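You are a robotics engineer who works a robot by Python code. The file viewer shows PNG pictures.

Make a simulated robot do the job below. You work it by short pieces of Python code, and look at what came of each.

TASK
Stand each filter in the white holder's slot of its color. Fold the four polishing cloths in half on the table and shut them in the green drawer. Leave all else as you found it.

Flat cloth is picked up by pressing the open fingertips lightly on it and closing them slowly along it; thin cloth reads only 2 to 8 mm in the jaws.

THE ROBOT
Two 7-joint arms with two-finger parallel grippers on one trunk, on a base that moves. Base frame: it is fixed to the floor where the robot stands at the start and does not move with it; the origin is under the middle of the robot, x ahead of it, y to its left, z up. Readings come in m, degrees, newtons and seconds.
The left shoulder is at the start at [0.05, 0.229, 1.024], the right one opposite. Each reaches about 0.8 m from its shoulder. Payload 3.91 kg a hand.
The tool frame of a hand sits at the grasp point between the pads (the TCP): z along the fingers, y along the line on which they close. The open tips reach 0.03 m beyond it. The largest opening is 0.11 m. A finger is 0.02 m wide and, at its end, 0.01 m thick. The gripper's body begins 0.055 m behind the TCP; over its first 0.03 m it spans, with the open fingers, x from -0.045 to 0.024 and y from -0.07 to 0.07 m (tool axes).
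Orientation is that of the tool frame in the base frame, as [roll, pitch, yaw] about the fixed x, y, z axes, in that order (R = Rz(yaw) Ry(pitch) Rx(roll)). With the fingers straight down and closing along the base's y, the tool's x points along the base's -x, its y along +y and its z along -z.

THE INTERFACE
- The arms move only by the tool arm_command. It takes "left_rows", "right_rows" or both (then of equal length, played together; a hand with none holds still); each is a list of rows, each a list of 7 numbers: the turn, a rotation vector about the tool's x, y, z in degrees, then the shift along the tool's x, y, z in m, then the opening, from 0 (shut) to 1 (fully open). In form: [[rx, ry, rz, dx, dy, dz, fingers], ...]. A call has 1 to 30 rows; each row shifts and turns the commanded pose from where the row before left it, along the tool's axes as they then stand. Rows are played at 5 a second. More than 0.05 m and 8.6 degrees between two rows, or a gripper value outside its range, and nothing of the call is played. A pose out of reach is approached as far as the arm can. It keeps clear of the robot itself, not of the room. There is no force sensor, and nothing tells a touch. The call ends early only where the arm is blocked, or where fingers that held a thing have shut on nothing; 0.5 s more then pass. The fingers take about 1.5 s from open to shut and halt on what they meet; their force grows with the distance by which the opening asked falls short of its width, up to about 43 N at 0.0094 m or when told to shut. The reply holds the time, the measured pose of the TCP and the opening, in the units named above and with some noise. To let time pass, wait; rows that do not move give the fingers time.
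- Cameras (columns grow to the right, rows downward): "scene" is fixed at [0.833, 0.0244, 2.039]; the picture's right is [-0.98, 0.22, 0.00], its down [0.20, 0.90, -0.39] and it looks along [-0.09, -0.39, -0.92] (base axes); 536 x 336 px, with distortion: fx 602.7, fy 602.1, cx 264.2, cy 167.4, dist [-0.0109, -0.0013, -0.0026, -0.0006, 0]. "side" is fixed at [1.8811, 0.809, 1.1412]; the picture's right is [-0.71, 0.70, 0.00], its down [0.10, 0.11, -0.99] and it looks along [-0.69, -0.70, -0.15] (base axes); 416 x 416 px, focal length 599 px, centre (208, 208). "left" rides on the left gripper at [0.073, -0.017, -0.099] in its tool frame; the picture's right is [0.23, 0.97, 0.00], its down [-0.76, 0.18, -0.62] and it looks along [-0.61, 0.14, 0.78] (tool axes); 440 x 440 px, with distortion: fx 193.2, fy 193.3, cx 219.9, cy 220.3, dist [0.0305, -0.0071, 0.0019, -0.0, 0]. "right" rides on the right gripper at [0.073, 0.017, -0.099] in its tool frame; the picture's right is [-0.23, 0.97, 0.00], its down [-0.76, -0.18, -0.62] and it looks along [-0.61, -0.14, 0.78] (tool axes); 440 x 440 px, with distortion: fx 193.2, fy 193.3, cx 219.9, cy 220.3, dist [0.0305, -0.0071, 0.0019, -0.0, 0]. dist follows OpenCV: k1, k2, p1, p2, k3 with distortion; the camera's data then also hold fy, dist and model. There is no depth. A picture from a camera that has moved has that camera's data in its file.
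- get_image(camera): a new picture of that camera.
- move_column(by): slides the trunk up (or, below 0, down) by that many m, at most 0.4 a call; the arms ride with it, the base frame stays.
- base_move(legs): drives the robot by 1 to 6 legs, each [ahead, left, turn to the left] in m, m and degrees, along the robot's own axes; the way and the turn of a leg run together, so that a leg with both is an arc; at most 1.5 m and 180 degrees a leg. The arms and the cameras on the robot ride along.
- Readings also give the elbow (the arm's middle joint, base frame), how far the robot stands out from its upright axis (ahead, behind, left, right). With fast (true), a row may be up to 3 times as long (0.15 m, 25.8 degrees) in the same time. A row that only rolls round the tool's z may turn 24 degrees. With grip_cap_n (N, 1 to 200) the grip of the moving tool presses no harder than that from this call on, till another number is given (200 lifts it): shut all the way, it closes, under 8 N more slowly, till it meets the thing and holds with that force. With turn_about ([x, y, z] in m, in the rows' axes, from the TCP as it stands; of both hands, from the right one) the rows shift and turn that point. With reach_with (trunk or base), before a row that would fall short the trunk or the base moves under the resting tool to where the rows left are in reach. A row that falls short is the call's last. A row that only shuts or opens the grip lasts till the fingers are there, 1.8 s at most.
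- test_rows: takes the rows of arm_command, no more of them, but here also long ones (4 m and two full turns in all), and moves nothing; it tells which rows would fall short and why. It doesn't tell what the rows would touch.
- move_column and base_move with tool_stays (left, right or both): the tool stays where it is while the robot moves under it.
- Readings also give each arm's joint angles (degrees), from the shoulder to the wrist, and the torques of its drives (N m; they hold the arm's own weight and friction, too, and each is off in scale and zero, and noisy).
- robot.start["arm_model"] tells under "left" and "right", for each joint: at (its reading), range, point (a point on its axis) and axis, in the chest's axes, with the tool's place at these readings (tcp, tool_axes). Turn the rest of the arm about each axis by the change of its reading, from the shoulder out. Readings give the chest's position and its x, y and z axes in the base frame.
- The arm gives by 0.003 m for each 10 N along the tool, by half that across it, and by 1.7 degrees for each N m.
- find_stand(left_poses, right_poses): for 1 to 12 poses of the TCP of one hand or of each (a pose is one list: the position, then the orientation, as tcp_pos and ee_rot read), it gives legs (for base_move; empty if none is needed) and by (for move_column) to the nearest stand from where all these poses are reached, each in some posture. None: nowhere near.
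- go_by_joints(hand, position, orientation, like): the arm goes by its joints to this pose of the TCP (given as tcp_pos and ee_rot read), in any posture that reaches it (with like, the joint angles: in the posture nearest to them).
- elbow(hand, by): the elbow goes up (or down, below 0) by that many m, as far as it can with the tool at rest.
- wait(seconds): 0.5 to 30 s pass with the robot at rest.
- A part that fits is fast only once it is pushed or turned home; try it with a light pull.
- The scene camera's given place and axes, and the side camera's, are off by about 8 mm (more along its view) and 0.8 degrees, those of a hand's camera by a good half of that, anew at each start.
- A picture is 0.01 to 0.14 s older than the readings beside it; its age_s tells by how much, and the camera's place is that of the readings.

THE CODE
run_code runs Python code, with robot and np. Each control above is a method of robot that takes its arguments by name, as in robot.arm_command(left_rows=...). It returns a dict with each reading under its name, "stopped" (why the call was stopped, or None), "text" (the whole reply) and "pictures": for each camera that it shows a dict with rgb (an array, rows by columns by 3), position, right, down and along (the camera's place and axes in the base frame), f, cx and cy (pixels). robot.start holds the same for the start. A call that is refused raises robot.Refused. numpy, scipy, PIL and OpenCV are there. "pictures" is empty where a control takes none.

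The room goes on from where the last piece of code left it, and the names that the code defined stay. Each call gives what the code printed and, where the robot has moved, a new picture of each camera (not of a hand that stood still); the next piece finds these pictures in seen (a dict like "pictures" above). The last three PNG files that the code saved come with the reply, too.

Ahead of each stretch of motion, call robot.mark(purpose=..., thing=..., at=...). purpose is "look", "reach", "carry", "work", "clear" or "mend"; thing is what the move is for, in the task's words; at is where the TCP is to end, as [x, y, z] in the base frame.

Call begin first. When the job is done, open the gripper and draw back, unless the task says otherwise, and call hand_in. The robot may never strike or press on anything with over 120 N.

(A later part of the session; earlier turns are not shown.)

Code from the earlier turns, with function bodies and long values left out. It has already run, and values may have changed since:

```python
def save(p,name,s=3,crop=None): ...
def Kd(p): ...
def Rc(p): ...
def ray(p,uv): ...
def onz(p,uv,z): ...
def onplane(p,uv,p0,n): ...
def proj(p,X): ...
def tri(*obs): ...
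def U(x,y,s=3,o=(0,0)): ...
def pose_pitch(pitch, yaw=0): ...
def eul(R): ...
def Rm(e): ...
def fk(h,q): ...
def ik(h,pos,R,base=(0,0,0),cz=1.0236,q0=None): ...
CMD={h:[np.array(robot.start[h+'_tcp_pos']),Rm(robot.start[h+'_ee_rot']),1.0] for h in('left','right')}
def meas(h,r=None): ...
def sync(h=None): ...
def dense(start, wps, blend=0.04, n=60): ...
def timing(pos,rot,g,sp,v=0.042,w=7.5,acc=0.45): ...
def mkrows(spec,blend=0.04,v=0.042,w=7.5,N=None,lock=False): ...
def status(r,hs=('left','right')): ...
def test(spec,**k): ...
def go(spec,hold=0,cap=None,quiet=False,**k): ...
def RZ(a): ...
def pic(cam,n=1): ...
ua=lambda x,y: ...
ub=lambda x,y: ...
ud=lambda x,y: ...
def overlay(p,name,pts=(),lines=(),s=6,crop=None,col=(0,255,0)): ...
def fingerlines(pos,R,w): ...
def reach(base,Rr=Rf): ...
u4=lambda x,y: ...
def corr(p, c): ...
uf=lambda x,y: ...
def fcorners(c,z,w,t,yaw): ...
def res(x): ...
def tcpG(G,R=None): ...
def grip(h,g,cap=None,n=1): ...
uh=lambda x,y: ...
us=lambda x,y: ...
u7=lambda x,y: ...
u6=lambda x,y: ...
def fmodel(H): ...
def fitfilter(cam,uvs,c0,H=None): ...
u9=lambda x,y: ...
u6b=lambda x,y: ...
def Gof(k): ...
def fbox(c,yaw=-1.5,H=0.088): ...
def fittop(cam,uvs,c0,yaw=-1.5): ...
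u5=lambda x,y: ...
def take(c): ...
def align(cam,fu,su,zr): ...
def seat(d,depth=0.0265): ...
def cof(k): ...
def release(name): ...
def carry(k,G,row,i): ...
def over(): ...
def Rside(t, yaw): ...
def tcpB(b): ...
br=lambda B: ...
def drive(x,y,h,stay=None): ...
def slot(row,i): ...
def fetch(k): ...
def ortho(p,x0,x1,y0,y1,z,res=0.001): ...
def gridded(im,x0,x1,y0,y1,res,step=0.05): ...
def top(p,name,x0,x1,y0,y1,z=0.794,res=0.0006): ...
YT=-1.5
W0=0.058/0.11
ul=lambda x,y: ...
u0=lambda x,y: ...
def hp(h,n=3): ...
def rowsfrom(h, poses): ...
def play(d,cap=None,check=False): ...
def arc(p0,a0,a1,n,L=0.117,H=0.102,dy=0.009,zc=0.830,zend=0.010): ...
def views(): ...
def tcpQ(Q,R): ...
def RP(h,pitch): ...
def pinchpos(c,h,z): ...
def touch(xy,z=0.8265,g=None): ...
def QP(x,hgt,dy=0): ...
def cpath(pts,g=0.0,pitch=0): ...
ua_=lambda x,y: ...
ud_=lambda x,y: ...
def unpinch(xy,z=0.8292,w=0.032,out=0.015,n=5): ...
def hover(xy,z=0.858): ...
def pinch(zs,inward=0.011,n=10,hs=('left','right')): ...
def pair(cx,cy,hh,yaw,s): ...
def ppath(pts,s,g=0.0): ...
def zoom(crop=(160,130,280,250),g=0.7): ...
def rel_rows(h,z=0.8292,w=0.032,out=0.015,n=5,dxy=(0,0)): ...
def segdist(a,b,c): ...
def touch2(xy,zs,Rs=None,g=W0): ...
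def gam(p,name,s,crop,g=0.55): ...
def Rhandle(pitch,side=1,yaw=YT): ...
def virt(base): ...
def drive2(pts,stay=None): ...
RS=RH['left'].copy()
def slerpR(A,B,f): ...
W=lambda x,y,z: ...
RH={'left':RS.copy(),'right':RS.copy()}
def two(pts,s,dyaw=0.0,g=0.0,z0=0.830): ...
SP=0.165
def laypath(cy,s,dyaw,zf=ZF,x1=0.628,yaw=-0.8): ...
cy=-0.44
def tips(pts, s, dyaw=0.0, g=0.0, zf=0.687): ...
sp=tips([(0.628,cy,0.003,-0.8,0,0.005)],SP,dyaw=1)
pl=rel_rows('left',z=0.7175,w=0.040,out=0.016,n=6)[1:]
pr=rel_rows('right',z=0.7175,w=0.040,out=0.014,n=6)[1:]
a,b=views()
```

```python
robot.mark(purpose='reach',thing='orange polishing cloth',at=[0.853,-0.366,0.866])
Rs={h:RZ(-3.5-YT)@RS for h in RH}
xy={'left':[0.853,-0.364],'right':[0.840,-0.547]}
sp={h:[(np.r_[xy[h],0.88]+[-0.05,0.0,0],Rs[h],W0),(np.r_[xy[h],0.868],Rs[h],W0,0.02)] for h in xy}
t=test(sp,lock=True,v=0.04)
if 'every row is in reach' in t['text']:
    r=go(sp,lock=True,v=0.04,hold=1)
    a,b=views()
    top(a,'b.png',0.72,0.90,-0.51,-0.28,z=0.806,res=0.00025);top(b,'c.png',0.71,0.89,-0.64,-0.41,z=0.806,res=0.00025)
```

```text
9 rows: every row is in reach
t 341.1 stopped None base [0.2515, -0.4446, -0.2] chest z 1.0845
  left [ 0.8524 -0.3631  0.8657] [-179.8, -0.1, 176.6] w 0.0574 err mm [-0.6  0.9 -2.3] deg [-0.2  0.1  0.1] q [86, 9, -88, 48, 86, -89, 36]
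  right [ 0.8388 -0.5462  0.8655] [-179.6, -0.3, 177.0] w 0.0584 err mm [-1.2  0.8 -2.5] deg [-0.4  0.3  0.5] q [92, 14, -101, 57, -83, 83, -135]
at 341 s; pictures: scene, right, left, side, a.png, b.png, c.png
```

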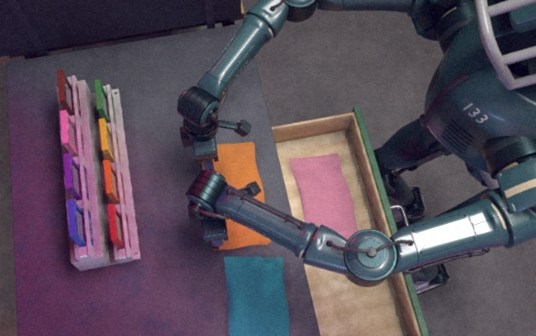

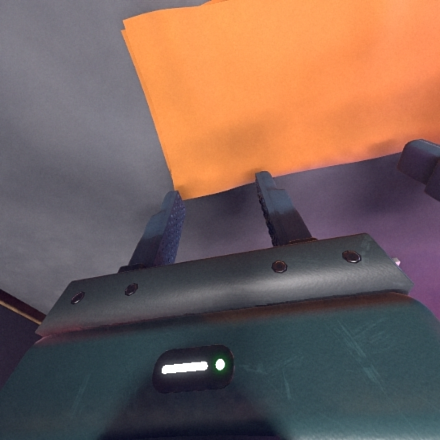

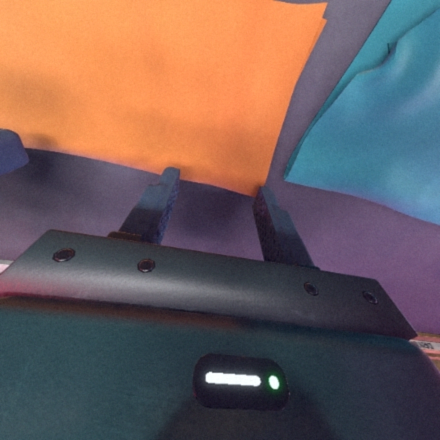

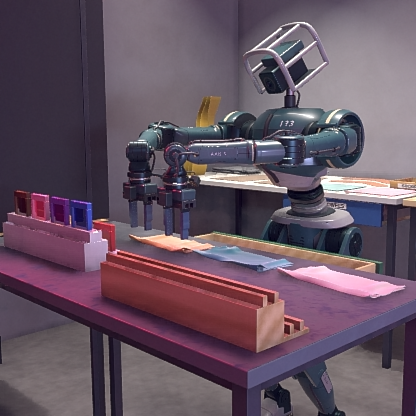

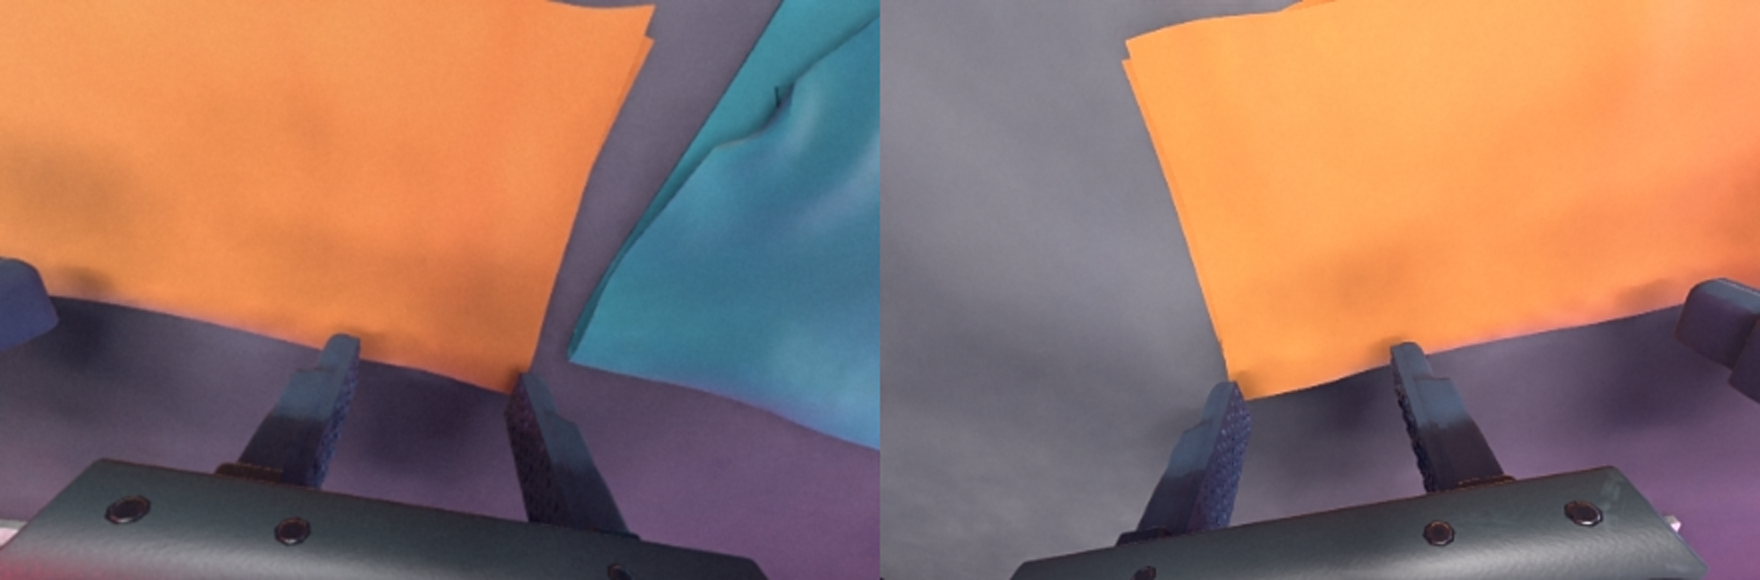

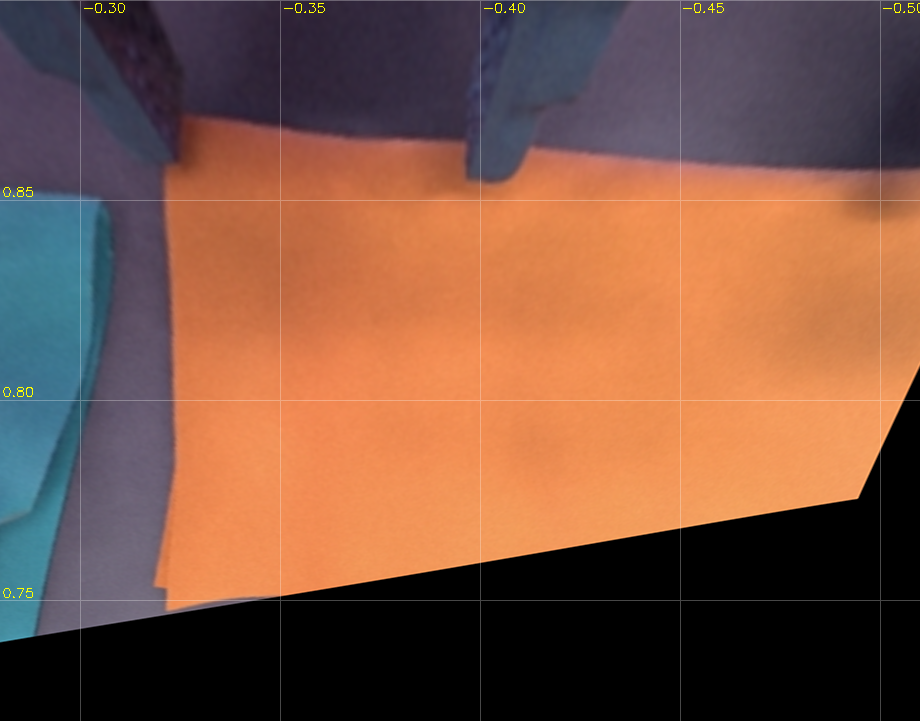

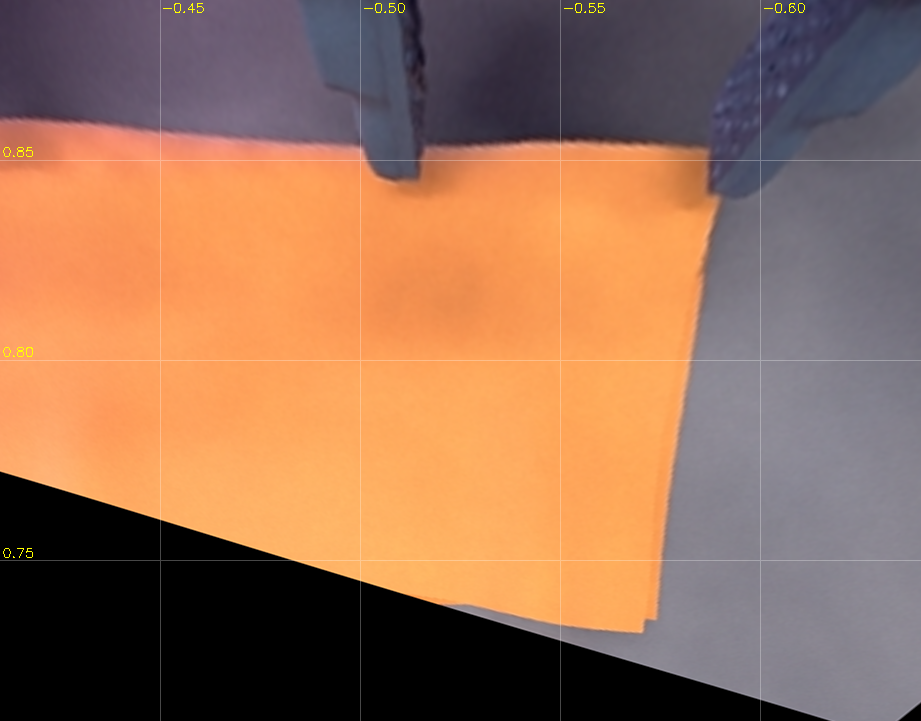

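```python
CMD['left'][0]=CMD['left'][0]+np.array([-0.0006,0.0003,-0.0023]);CMD['right'][0]=CMD['right'][0]+np.array([-0.0012,0.0003,-0.0020])
robot.mark(purpose='reach',thing='orange polishing cloth',at=[0.855,-0.373,0.83])
xy={'left':[0.855,-0.3615],'right':[0.843,-0.5475]};zs={'left':0.8255,'right':0.8255}
zm=touch2(xy,zs,Rs);print(zm)
if all(0.003<zm[h]-zs[h]<0.0065 for h in zs):
    r=pinch({h:zm[h]-0.0048 for h in zs},inward=0.011,n=10)
L,R_=views()
```

```text
t 342.2 stopped None base [0.2514, -0.4446, -0.2] chest z 1.0848
  left [ 0.8545 -0.3616  0.8311] [-180.0, 0.2, 176.6] w 0.0574 err mm [-0.5 -0.1  5.6] deg [-0.  -0.2  0.1] q [83, 8, -88, 46, 84, -85, 35]
  right [ 0.8425 -0.5464  0.8295] [-179.5, 0.0, 176.6] w 0.0584 err mm [-0.5  1.1  4. ] deg [-0.5  0.   0.1] q [88, 13, -102, 53, -84, 80, -136]
{'left': np.float64(0.8311), 'right': np.float64(0.8295)}
t 344.7 stopped None base [0.2515, -0.4446, -0.2] chest z 1.0844
  left [ 0.8536 -0.3704  0.8308] [179.8, 0.1, 176.5] w 0.0059 err mm [-1.1  2.1  4.5] deg [ 0.2 -0.1  0. ] q [82, 6, -88, 44, 84, -86, 35]
  right [ 0.8441 -0.5393  0.8298] [-179.6, 0.1, 176.3] w 0.008 err mm [ 0.8 -2.8  5.1] deg [-0.4 -0.1 -0.2] q [88, 11, -101, 52, -84, 80, -136]
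at 345 s; pictures: scene, right, left, side, a.png
```

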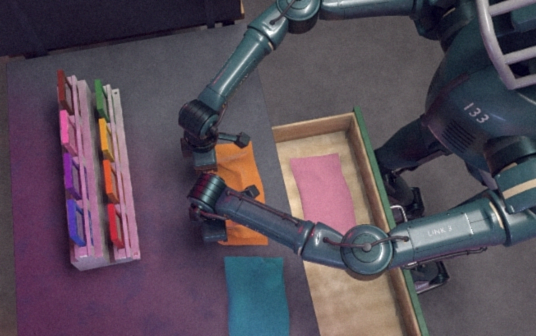

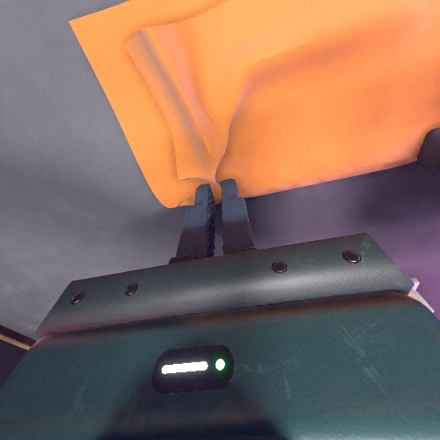

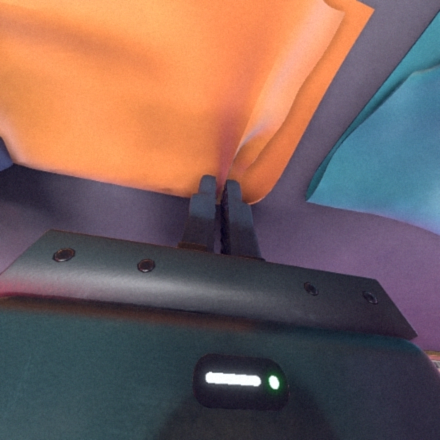

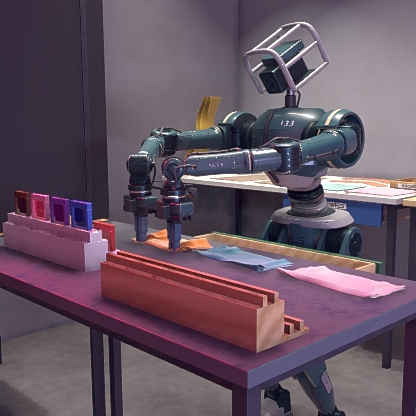

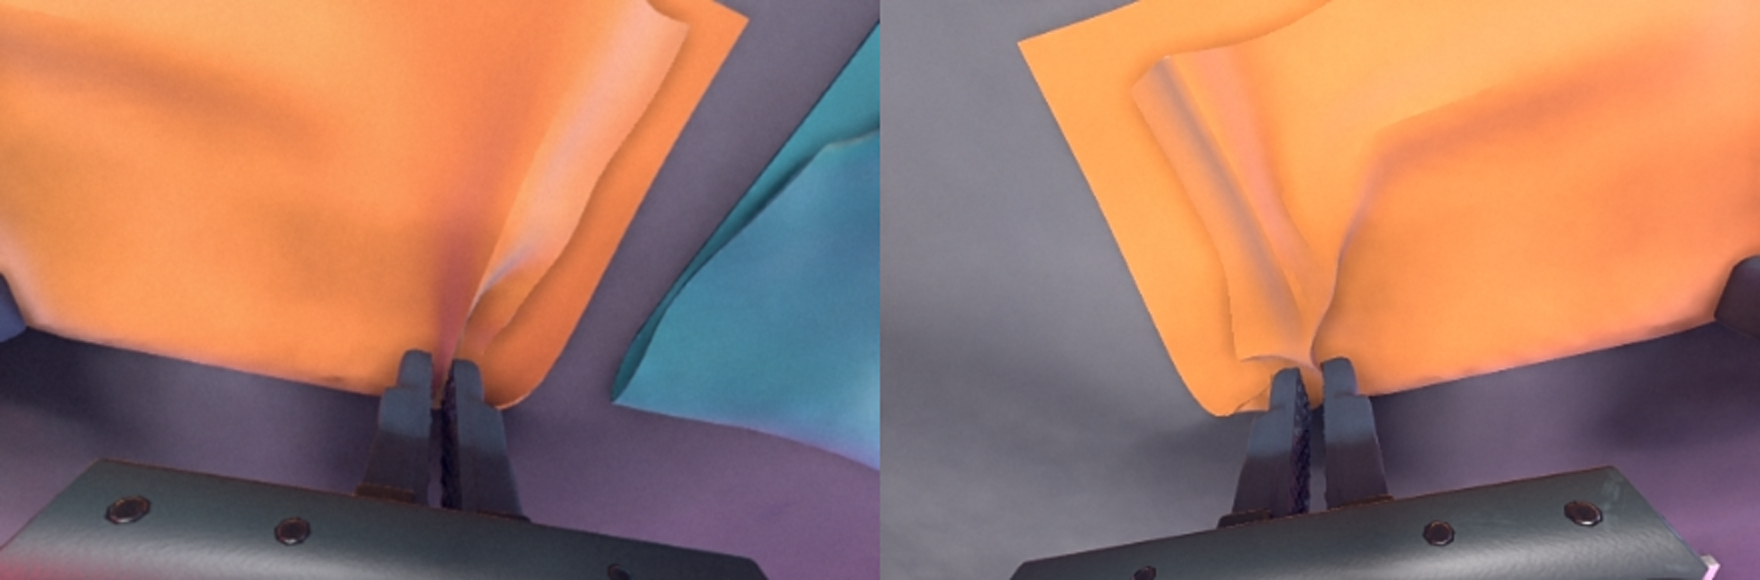

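```python
robot.mark(purpose='carry',thing='orange polishing cloth',at=[0.628,-0.355,0.724])
SP=0.167
sp=two([(0.849,-0.4548,0.004,-3.5,0.004),(0.843,-0.454,0.04,-3.5,0.013)],SP,dyaw=0)
r=go(sp,lock=True,blend=0.003)
L,R_=views()
```

```text
t 346.4 stopped None base [0.2515, -0.4446, -0.2] chest z 1.0863
  left [ 0.8474 -0.3703  0.8701] [-179.8, 0.0, 176.4] w 0.0024 err mm [-0.7  0.4  0.1] deg [-0.2  0.  -0.1] q [86, 9, -88, 50, 86, -89, 38]
  right [ 0.8381 -0.5366  0.8697] [180.0, -0.1, 176.5] w 0.0018 err mm [ 0.2  0.7 -0.3] deg [0.  0.1 0. ] q [93, 13, -102, 56, -82, 82, -134]
at 346 s; pictures: scene, right, left, side, a.png
```

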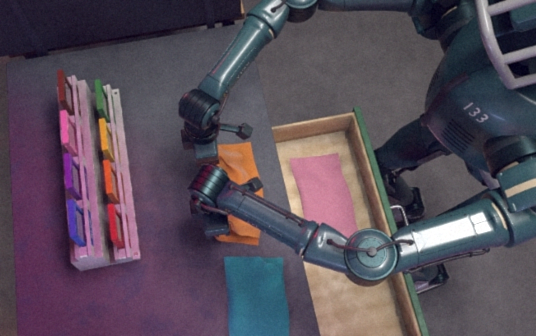

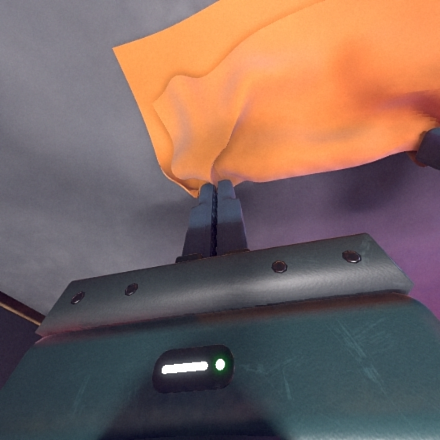

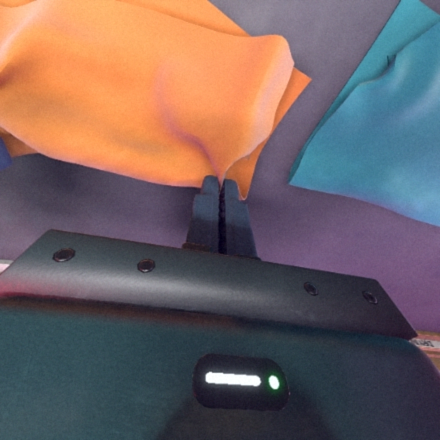

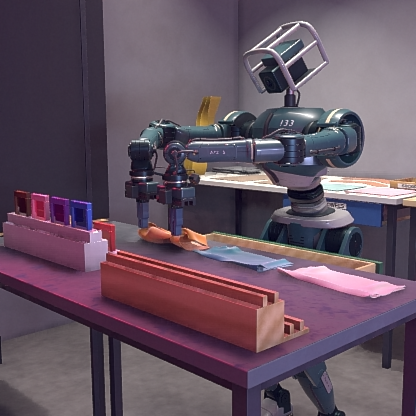

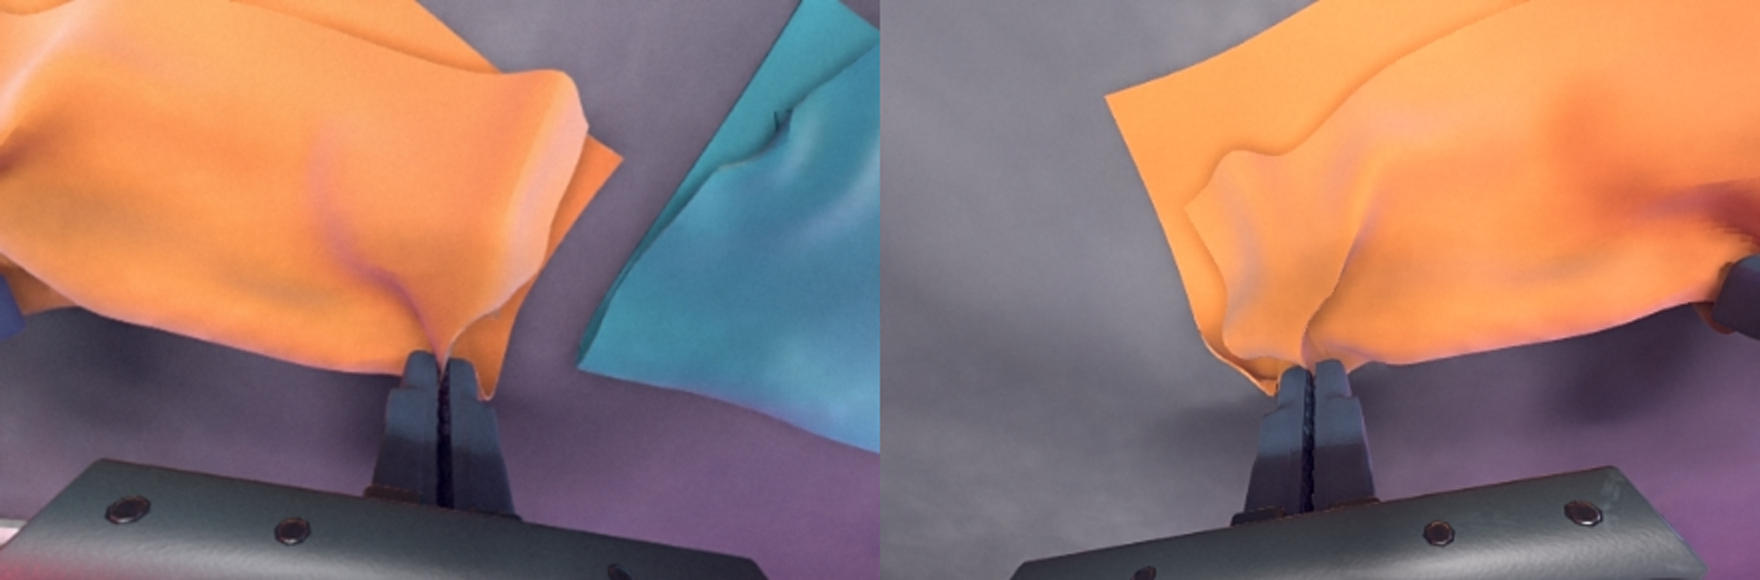

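```python
cy=-0.438
sp=tips([(0.822,-0.452,0.113+0.10,-3.5,0,0.02),(0.77,-0.448,0.113+0.158,-3,0,0.025),(0.64,cy,0.113+0.158,-1.5,-3,0.03),(0.54,cy,0.20,-0.8,-10,0.025),(0.508,cy,0.165,-0.8,-10,0.015)],SP,dyaw=0)
t=test(sp,lock=True,blend=0.025)
if 'every row is in reach' in t['text']:
    r=go(sp,lock=True,blend=0.025)
    L,R_=views()
    sd=pic('side',5);gam(sd,'b.png',8,(190,170,320,270),0.8)
    Sx=pic('scene',4);top(Sx,'c.png',0.40,0.80,-0.72,-0.05,z=0.70,res=0.0006)
```

```text
20 rows: every row is in reach
t 350.9 stopped None base [0.2515, -0.4446, -0.2] chest z 1.0846
  left [ 0.5136 -0.3548  0.8814] [-179.7, -10.1, 179.1] w 0.0024 err mm [-0.8 -0.2 -0.1] deg [-0.3  0.1 -0. ] q [84, 34, -88, 132, 96, -90, 97]
  right [ 0.5122 -0.5214  0.8824] [179.9, -10.1, 179.4] w 0.0018 err mm [0.2 0.2 0.9] deg [0.1 0.1 0.2] q [100, 32, -102, 131, -79, 78, -83]
at 352 s; pictures: scene, right, left, side, a.png, b.png, c.png
```

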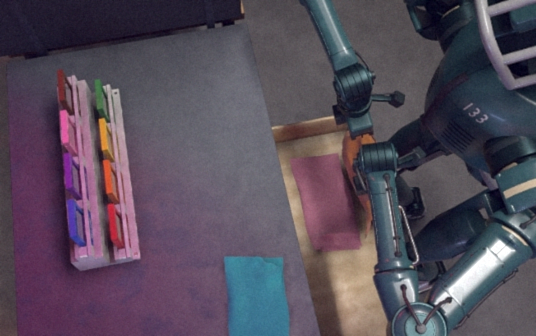

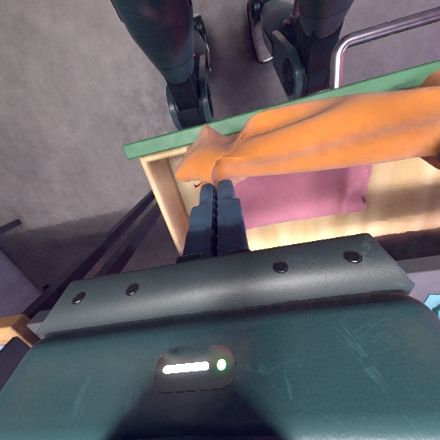

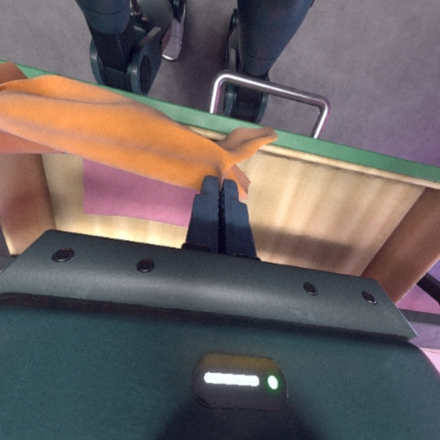

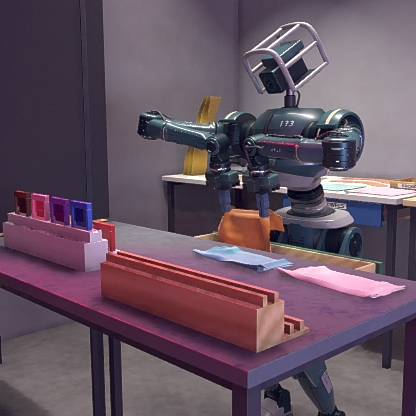

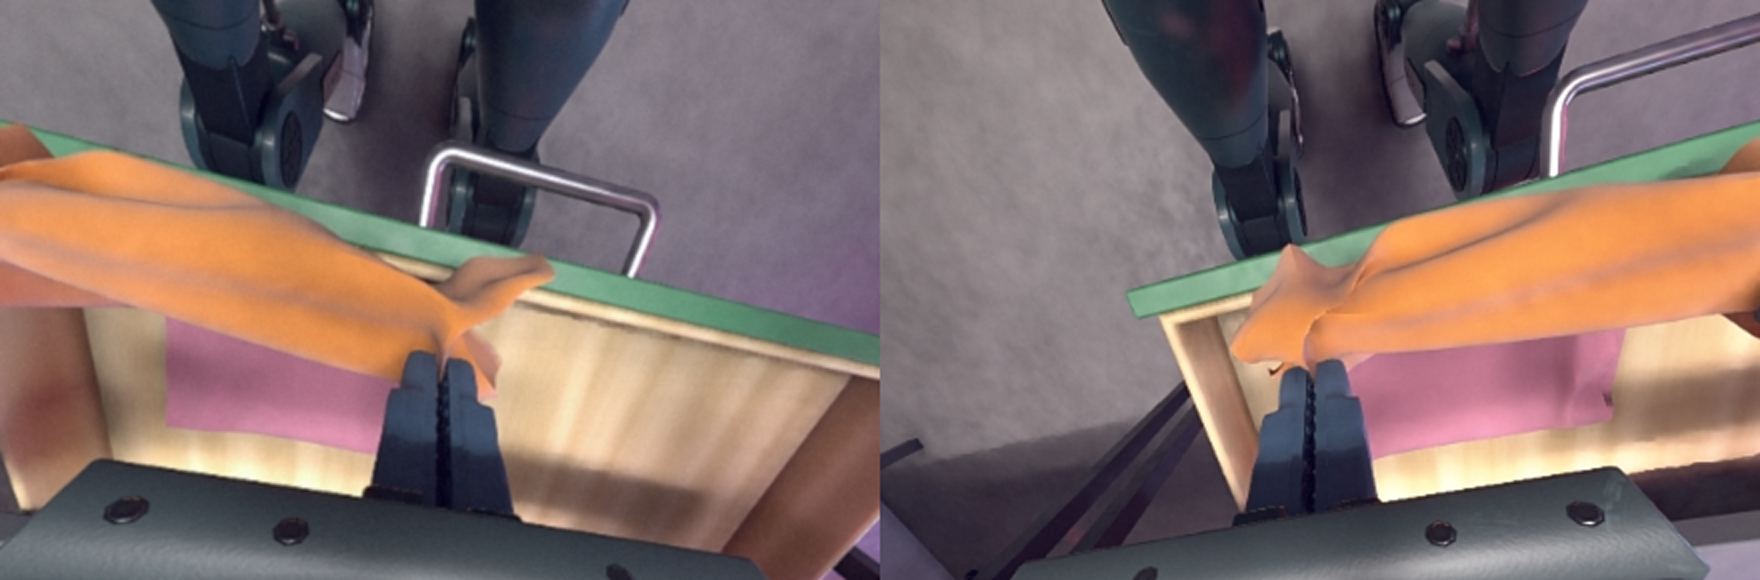

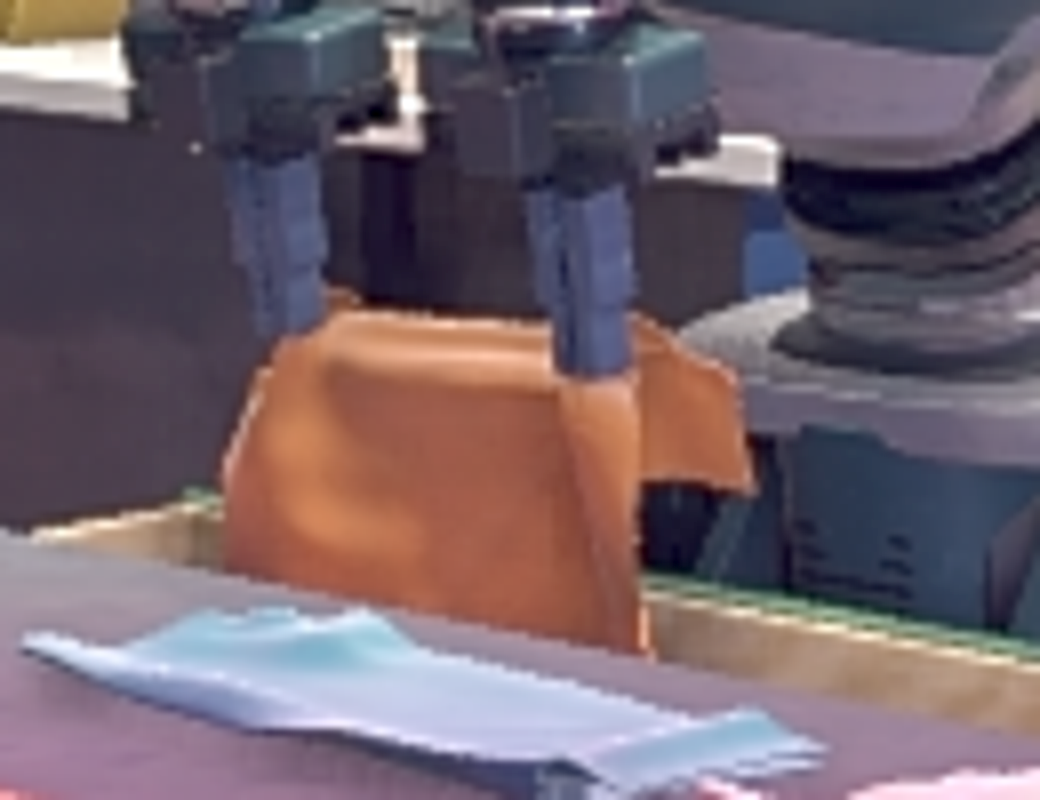

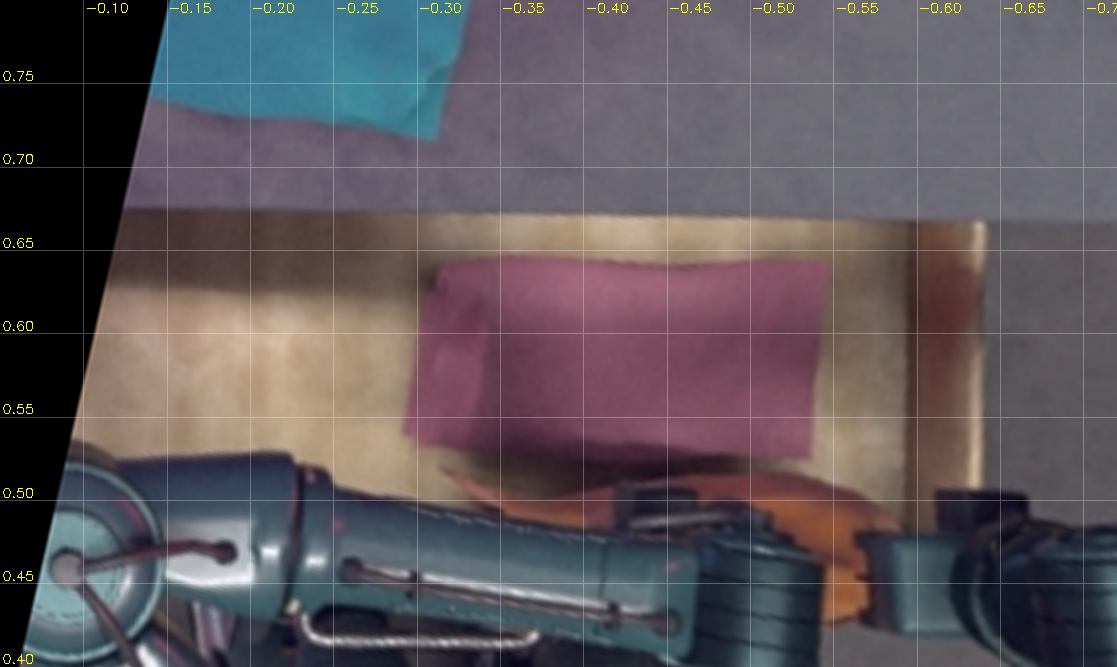

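```python
sp=tips([(0.494,cy,0.146,-0.8,-10,0.012),(0.495,cy,0.132,-0.8,-8,0.008),(0.520,cy,0.100,-0.8,-3,0.012),(0.546,cy,0.060,-0.8,0,0.012)],SP,dyaw=0)
t=test(sp,lock=True,blend=0.006)
if 'every row is in reach' in t['text']:
    r=go(sp,lock=True,blend=0.006)
    L,R_=views()
    Sx=pic('scene',4);top(Sx,'c.png',0.40,0.80,-0.72,-0.05,z=0.69,res=0.0006)
```

```text
12 rows: every row is in reach
t 354.9 stopped None base [0.2515, -0.4446, -0.2] chest z 1.0843
  left [ 0.5463 -0.3545  0.7773] [-179.6, -0.2, 179.0] w 0.0024 err mm [-0.9  0.   0.3] deg [-0.4  0.2 -0.2] q [75, 34, -100, 127, 69, -83, 95]
  right [ 0.5448 -0.5217  0.7777] [-179.7, -0.3, 179.3] w 0.0018 err mm [-0.  -0.2  0.7] deg [-0.3  0.3  0.1] q [90, 28, -115, 126, -105, 70, -78]
at 355 s; pictures: scene, right, left, side, a.png, c.png
```

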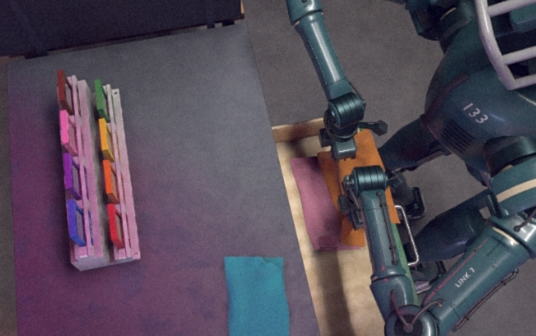

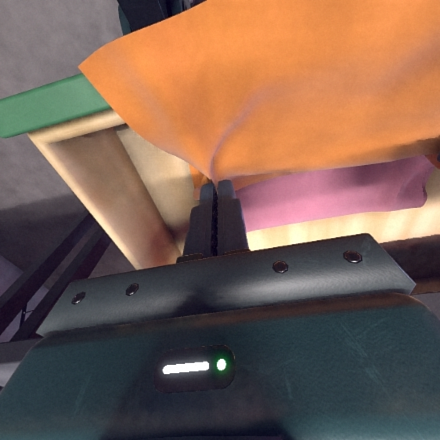

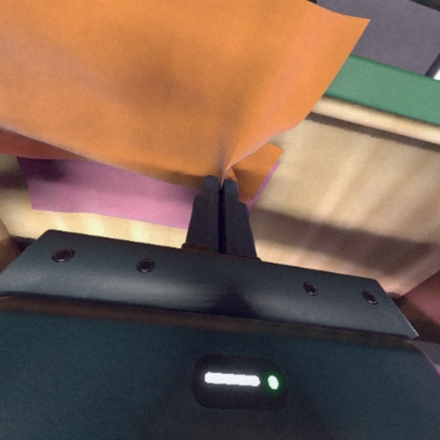

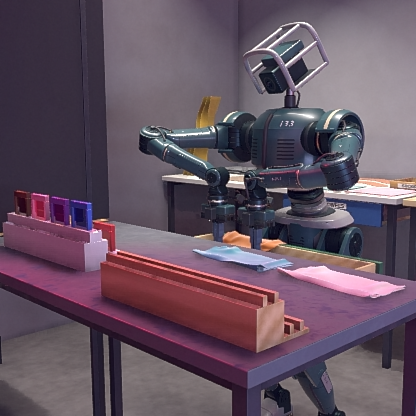

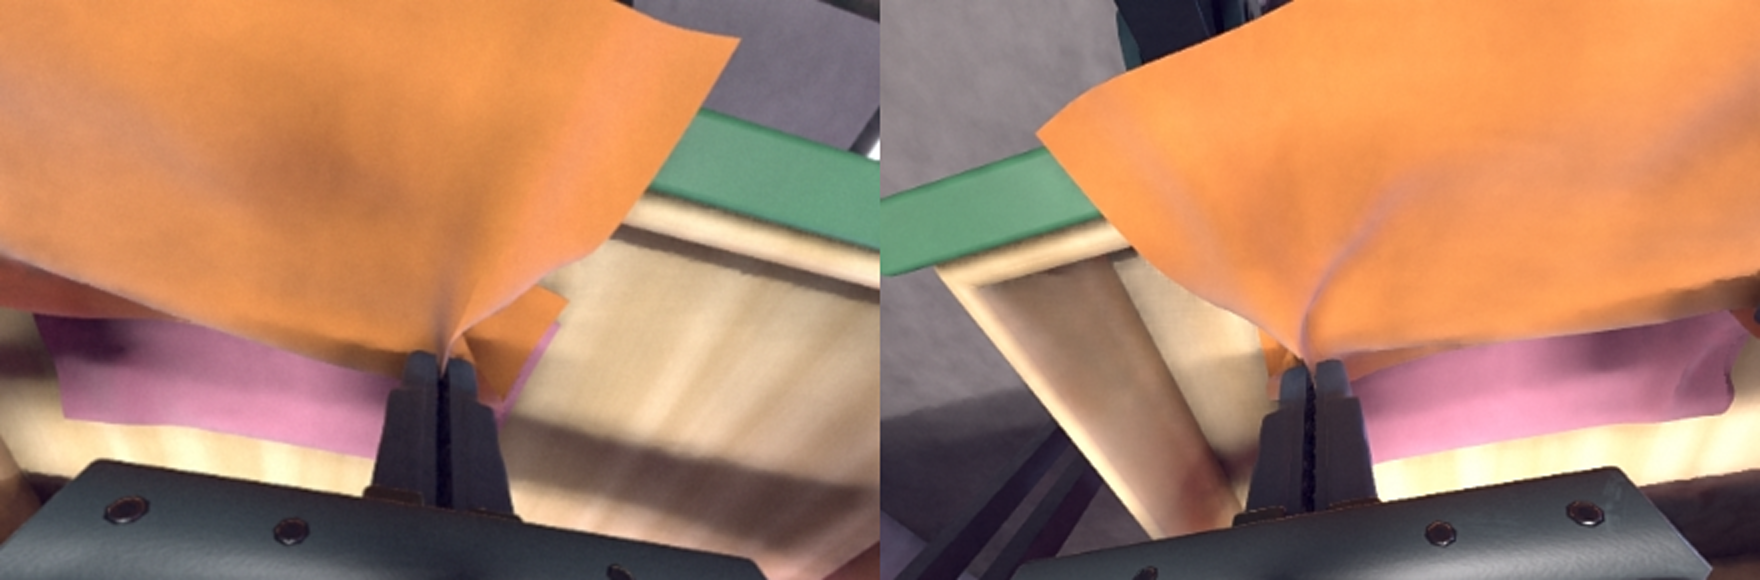

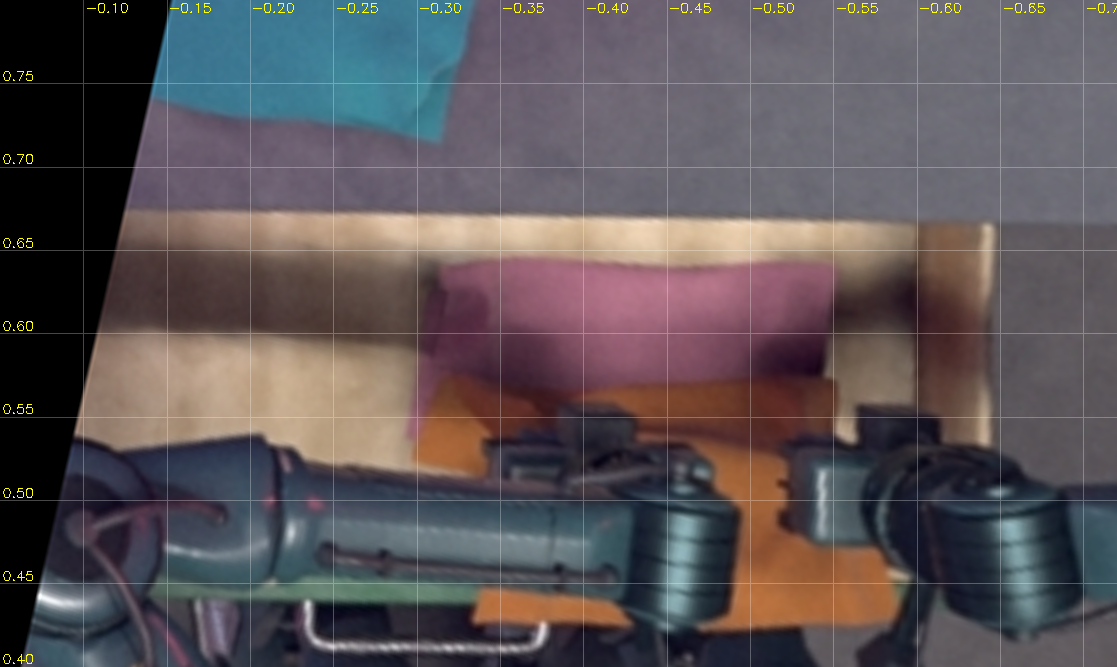

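```python
sp=tips([(0.572,cy,0.044,-0.8,0,0.012),(0.606,cy,0.028,-0.8,0,0.012),(0.626,cy,0.017,-0.8,0,0.008)],SP,dyaw=0)
r=go(sp,lock=True,blend=0.006)
a,b=views()
top(a,'b.png',0.48,0.68,-0.52,-0.26,z=0.693,res=0.0003);top(b,'c.png',0.48,0.68,-0.62,-0.36,z=0.693,res=0.0003)
```

```text
t 357.1 stopped None base [0.2515, -0.4446, -0.2] chest z 1.0834
  left [ 0.6266 -0.3548  0.7338] [-179.7, -0.2, 179.0] w 0.0024 err mm [-0.6 -0.3 -0.2] deg [-0.3  0.2 -0.2] q [73, 31, -101, 108, 70, -76, 80]
  right [ 0.6244 -0.5218  0.7343] [-179.9, -0.5, 179.3] w 0.0018 err mm [-0.4 -0.3  0.3] deg [-0.1  0.5  0.1] q [86, 26, -116, 108, -102, 66, -94]
at 357 s; pictures: scene, right, left, side, a.png, b.png, c.png
```

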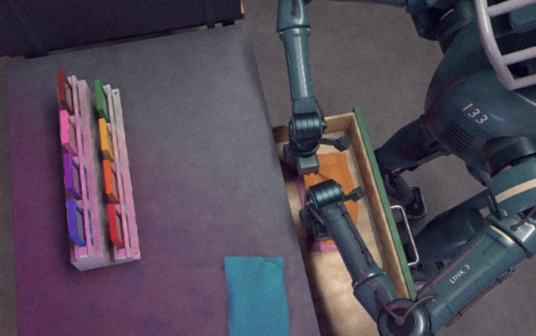

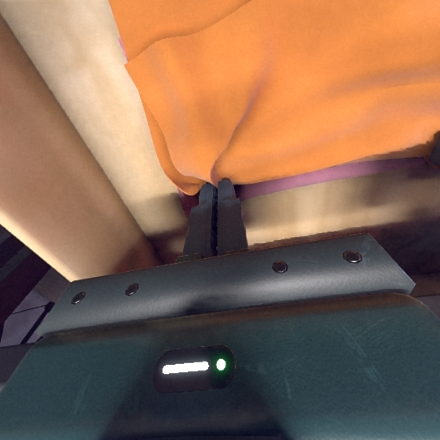

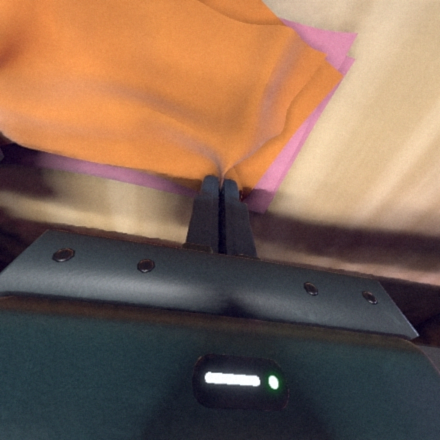

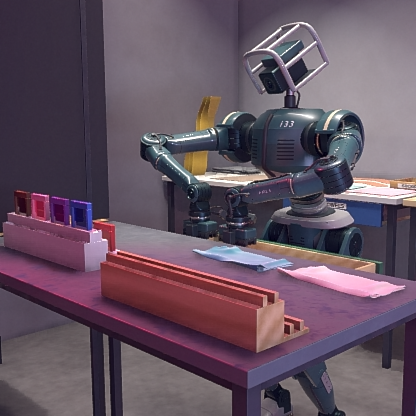

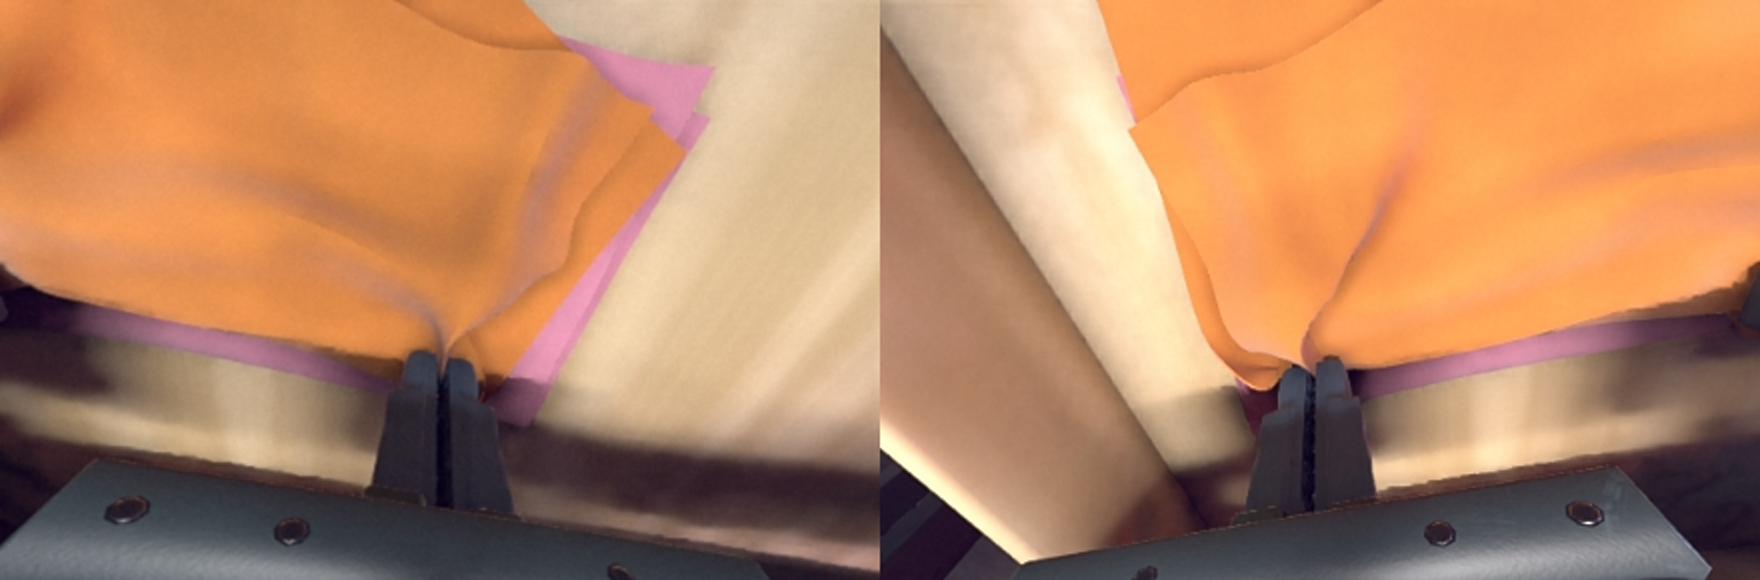

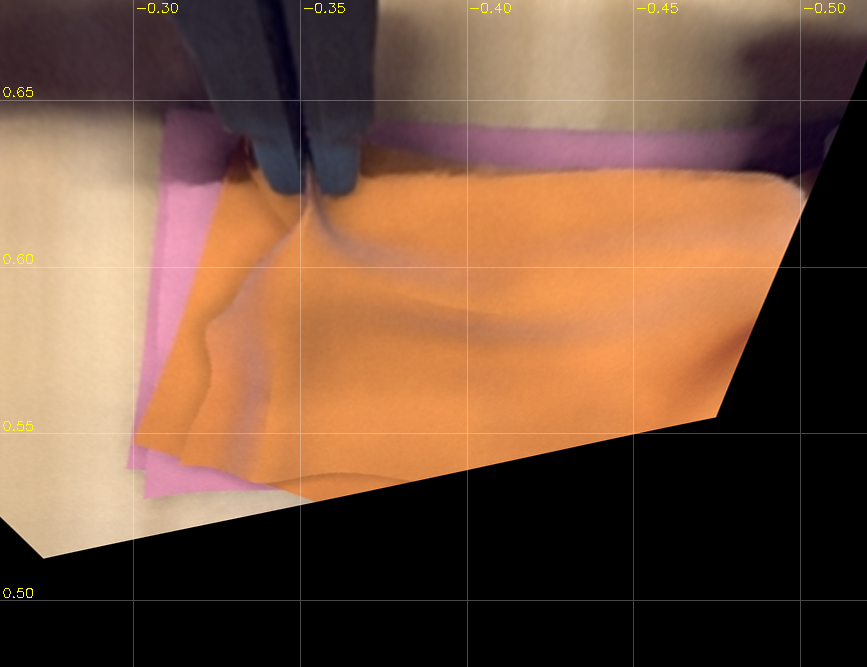

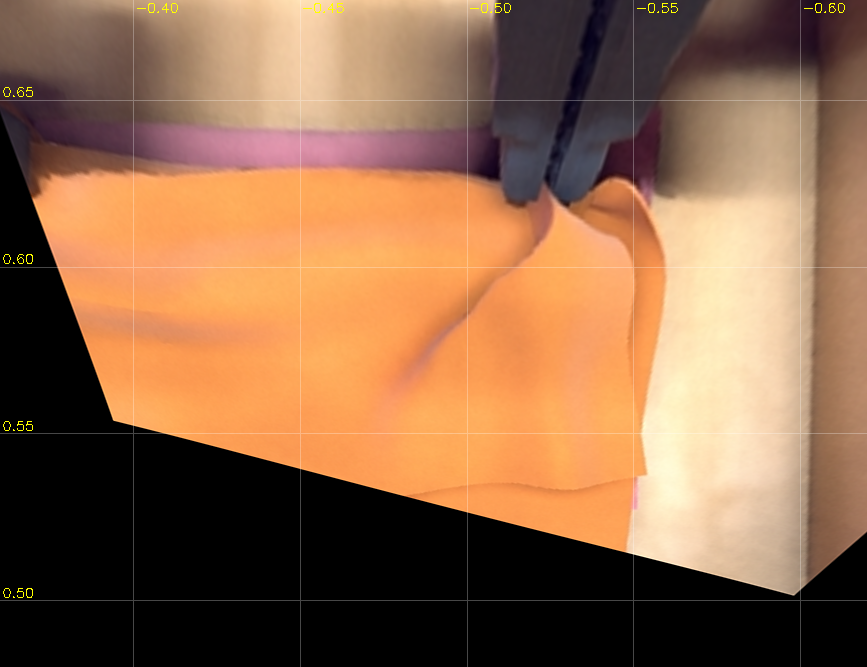

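```python
Sx=pic('scene',8);Sg=dict(Sx);Sg['rgb']=(255*(Sx['rgb']/255.)**0.8).astype(np.uint8);top(Sg,'c.png',0.44,0.68,-0.62,-0.26,z=0.688,res=0.0003)
```

```text
at 357 s; pictures: c.png
```

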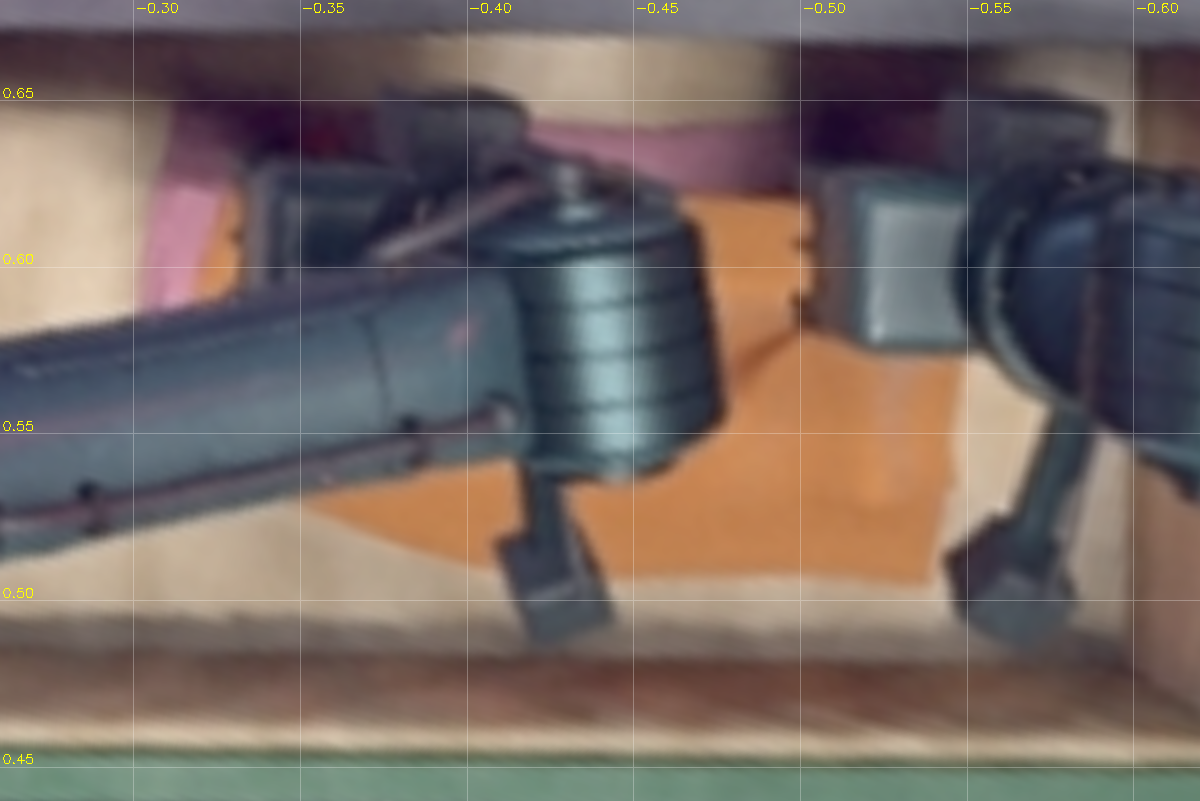

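```python
sp=tips([(0.617,cy,0.016,-5,0,0.004),(0.6155,cy,0.008,-5.8,0,0.005)],SP,dyaw=0)
r=go(sp,lock=True,blend=0.003)
a,b=views()
top(a,'b.png',0.48,0.68,-0.52,-0.26,z=0.693,res=0.0003);top(b,'c.png',0.48,0.68,-0.62,-0.36,z=0.693,res=0.0003)
```

```text
t 358.8 stopped None base [0.2515, -0.4446, -0.2] chest z 1.0845
  left [ 0.6229 -0.3557  0.7255] [-179.7, -0.1, 174.2] w 0.0024 err mm [-1.  -0.8  0.5] deg [-0.3  0.1  0. ] q [72, 31, -102, 108, 69, -75, 76]
  right [ 0.6065 -0.5217  0.728 ] [-179.8, 0.1, 174.4] w 0.0018 err mm [-0.6 -0.6  3. ] deg [-0.2 -0.1  0.2] q [85, 26, -117, 111, -106, 65, -85]
at 359 s; pictures: scene, right, left, side, a.png, b.png, c.png
```

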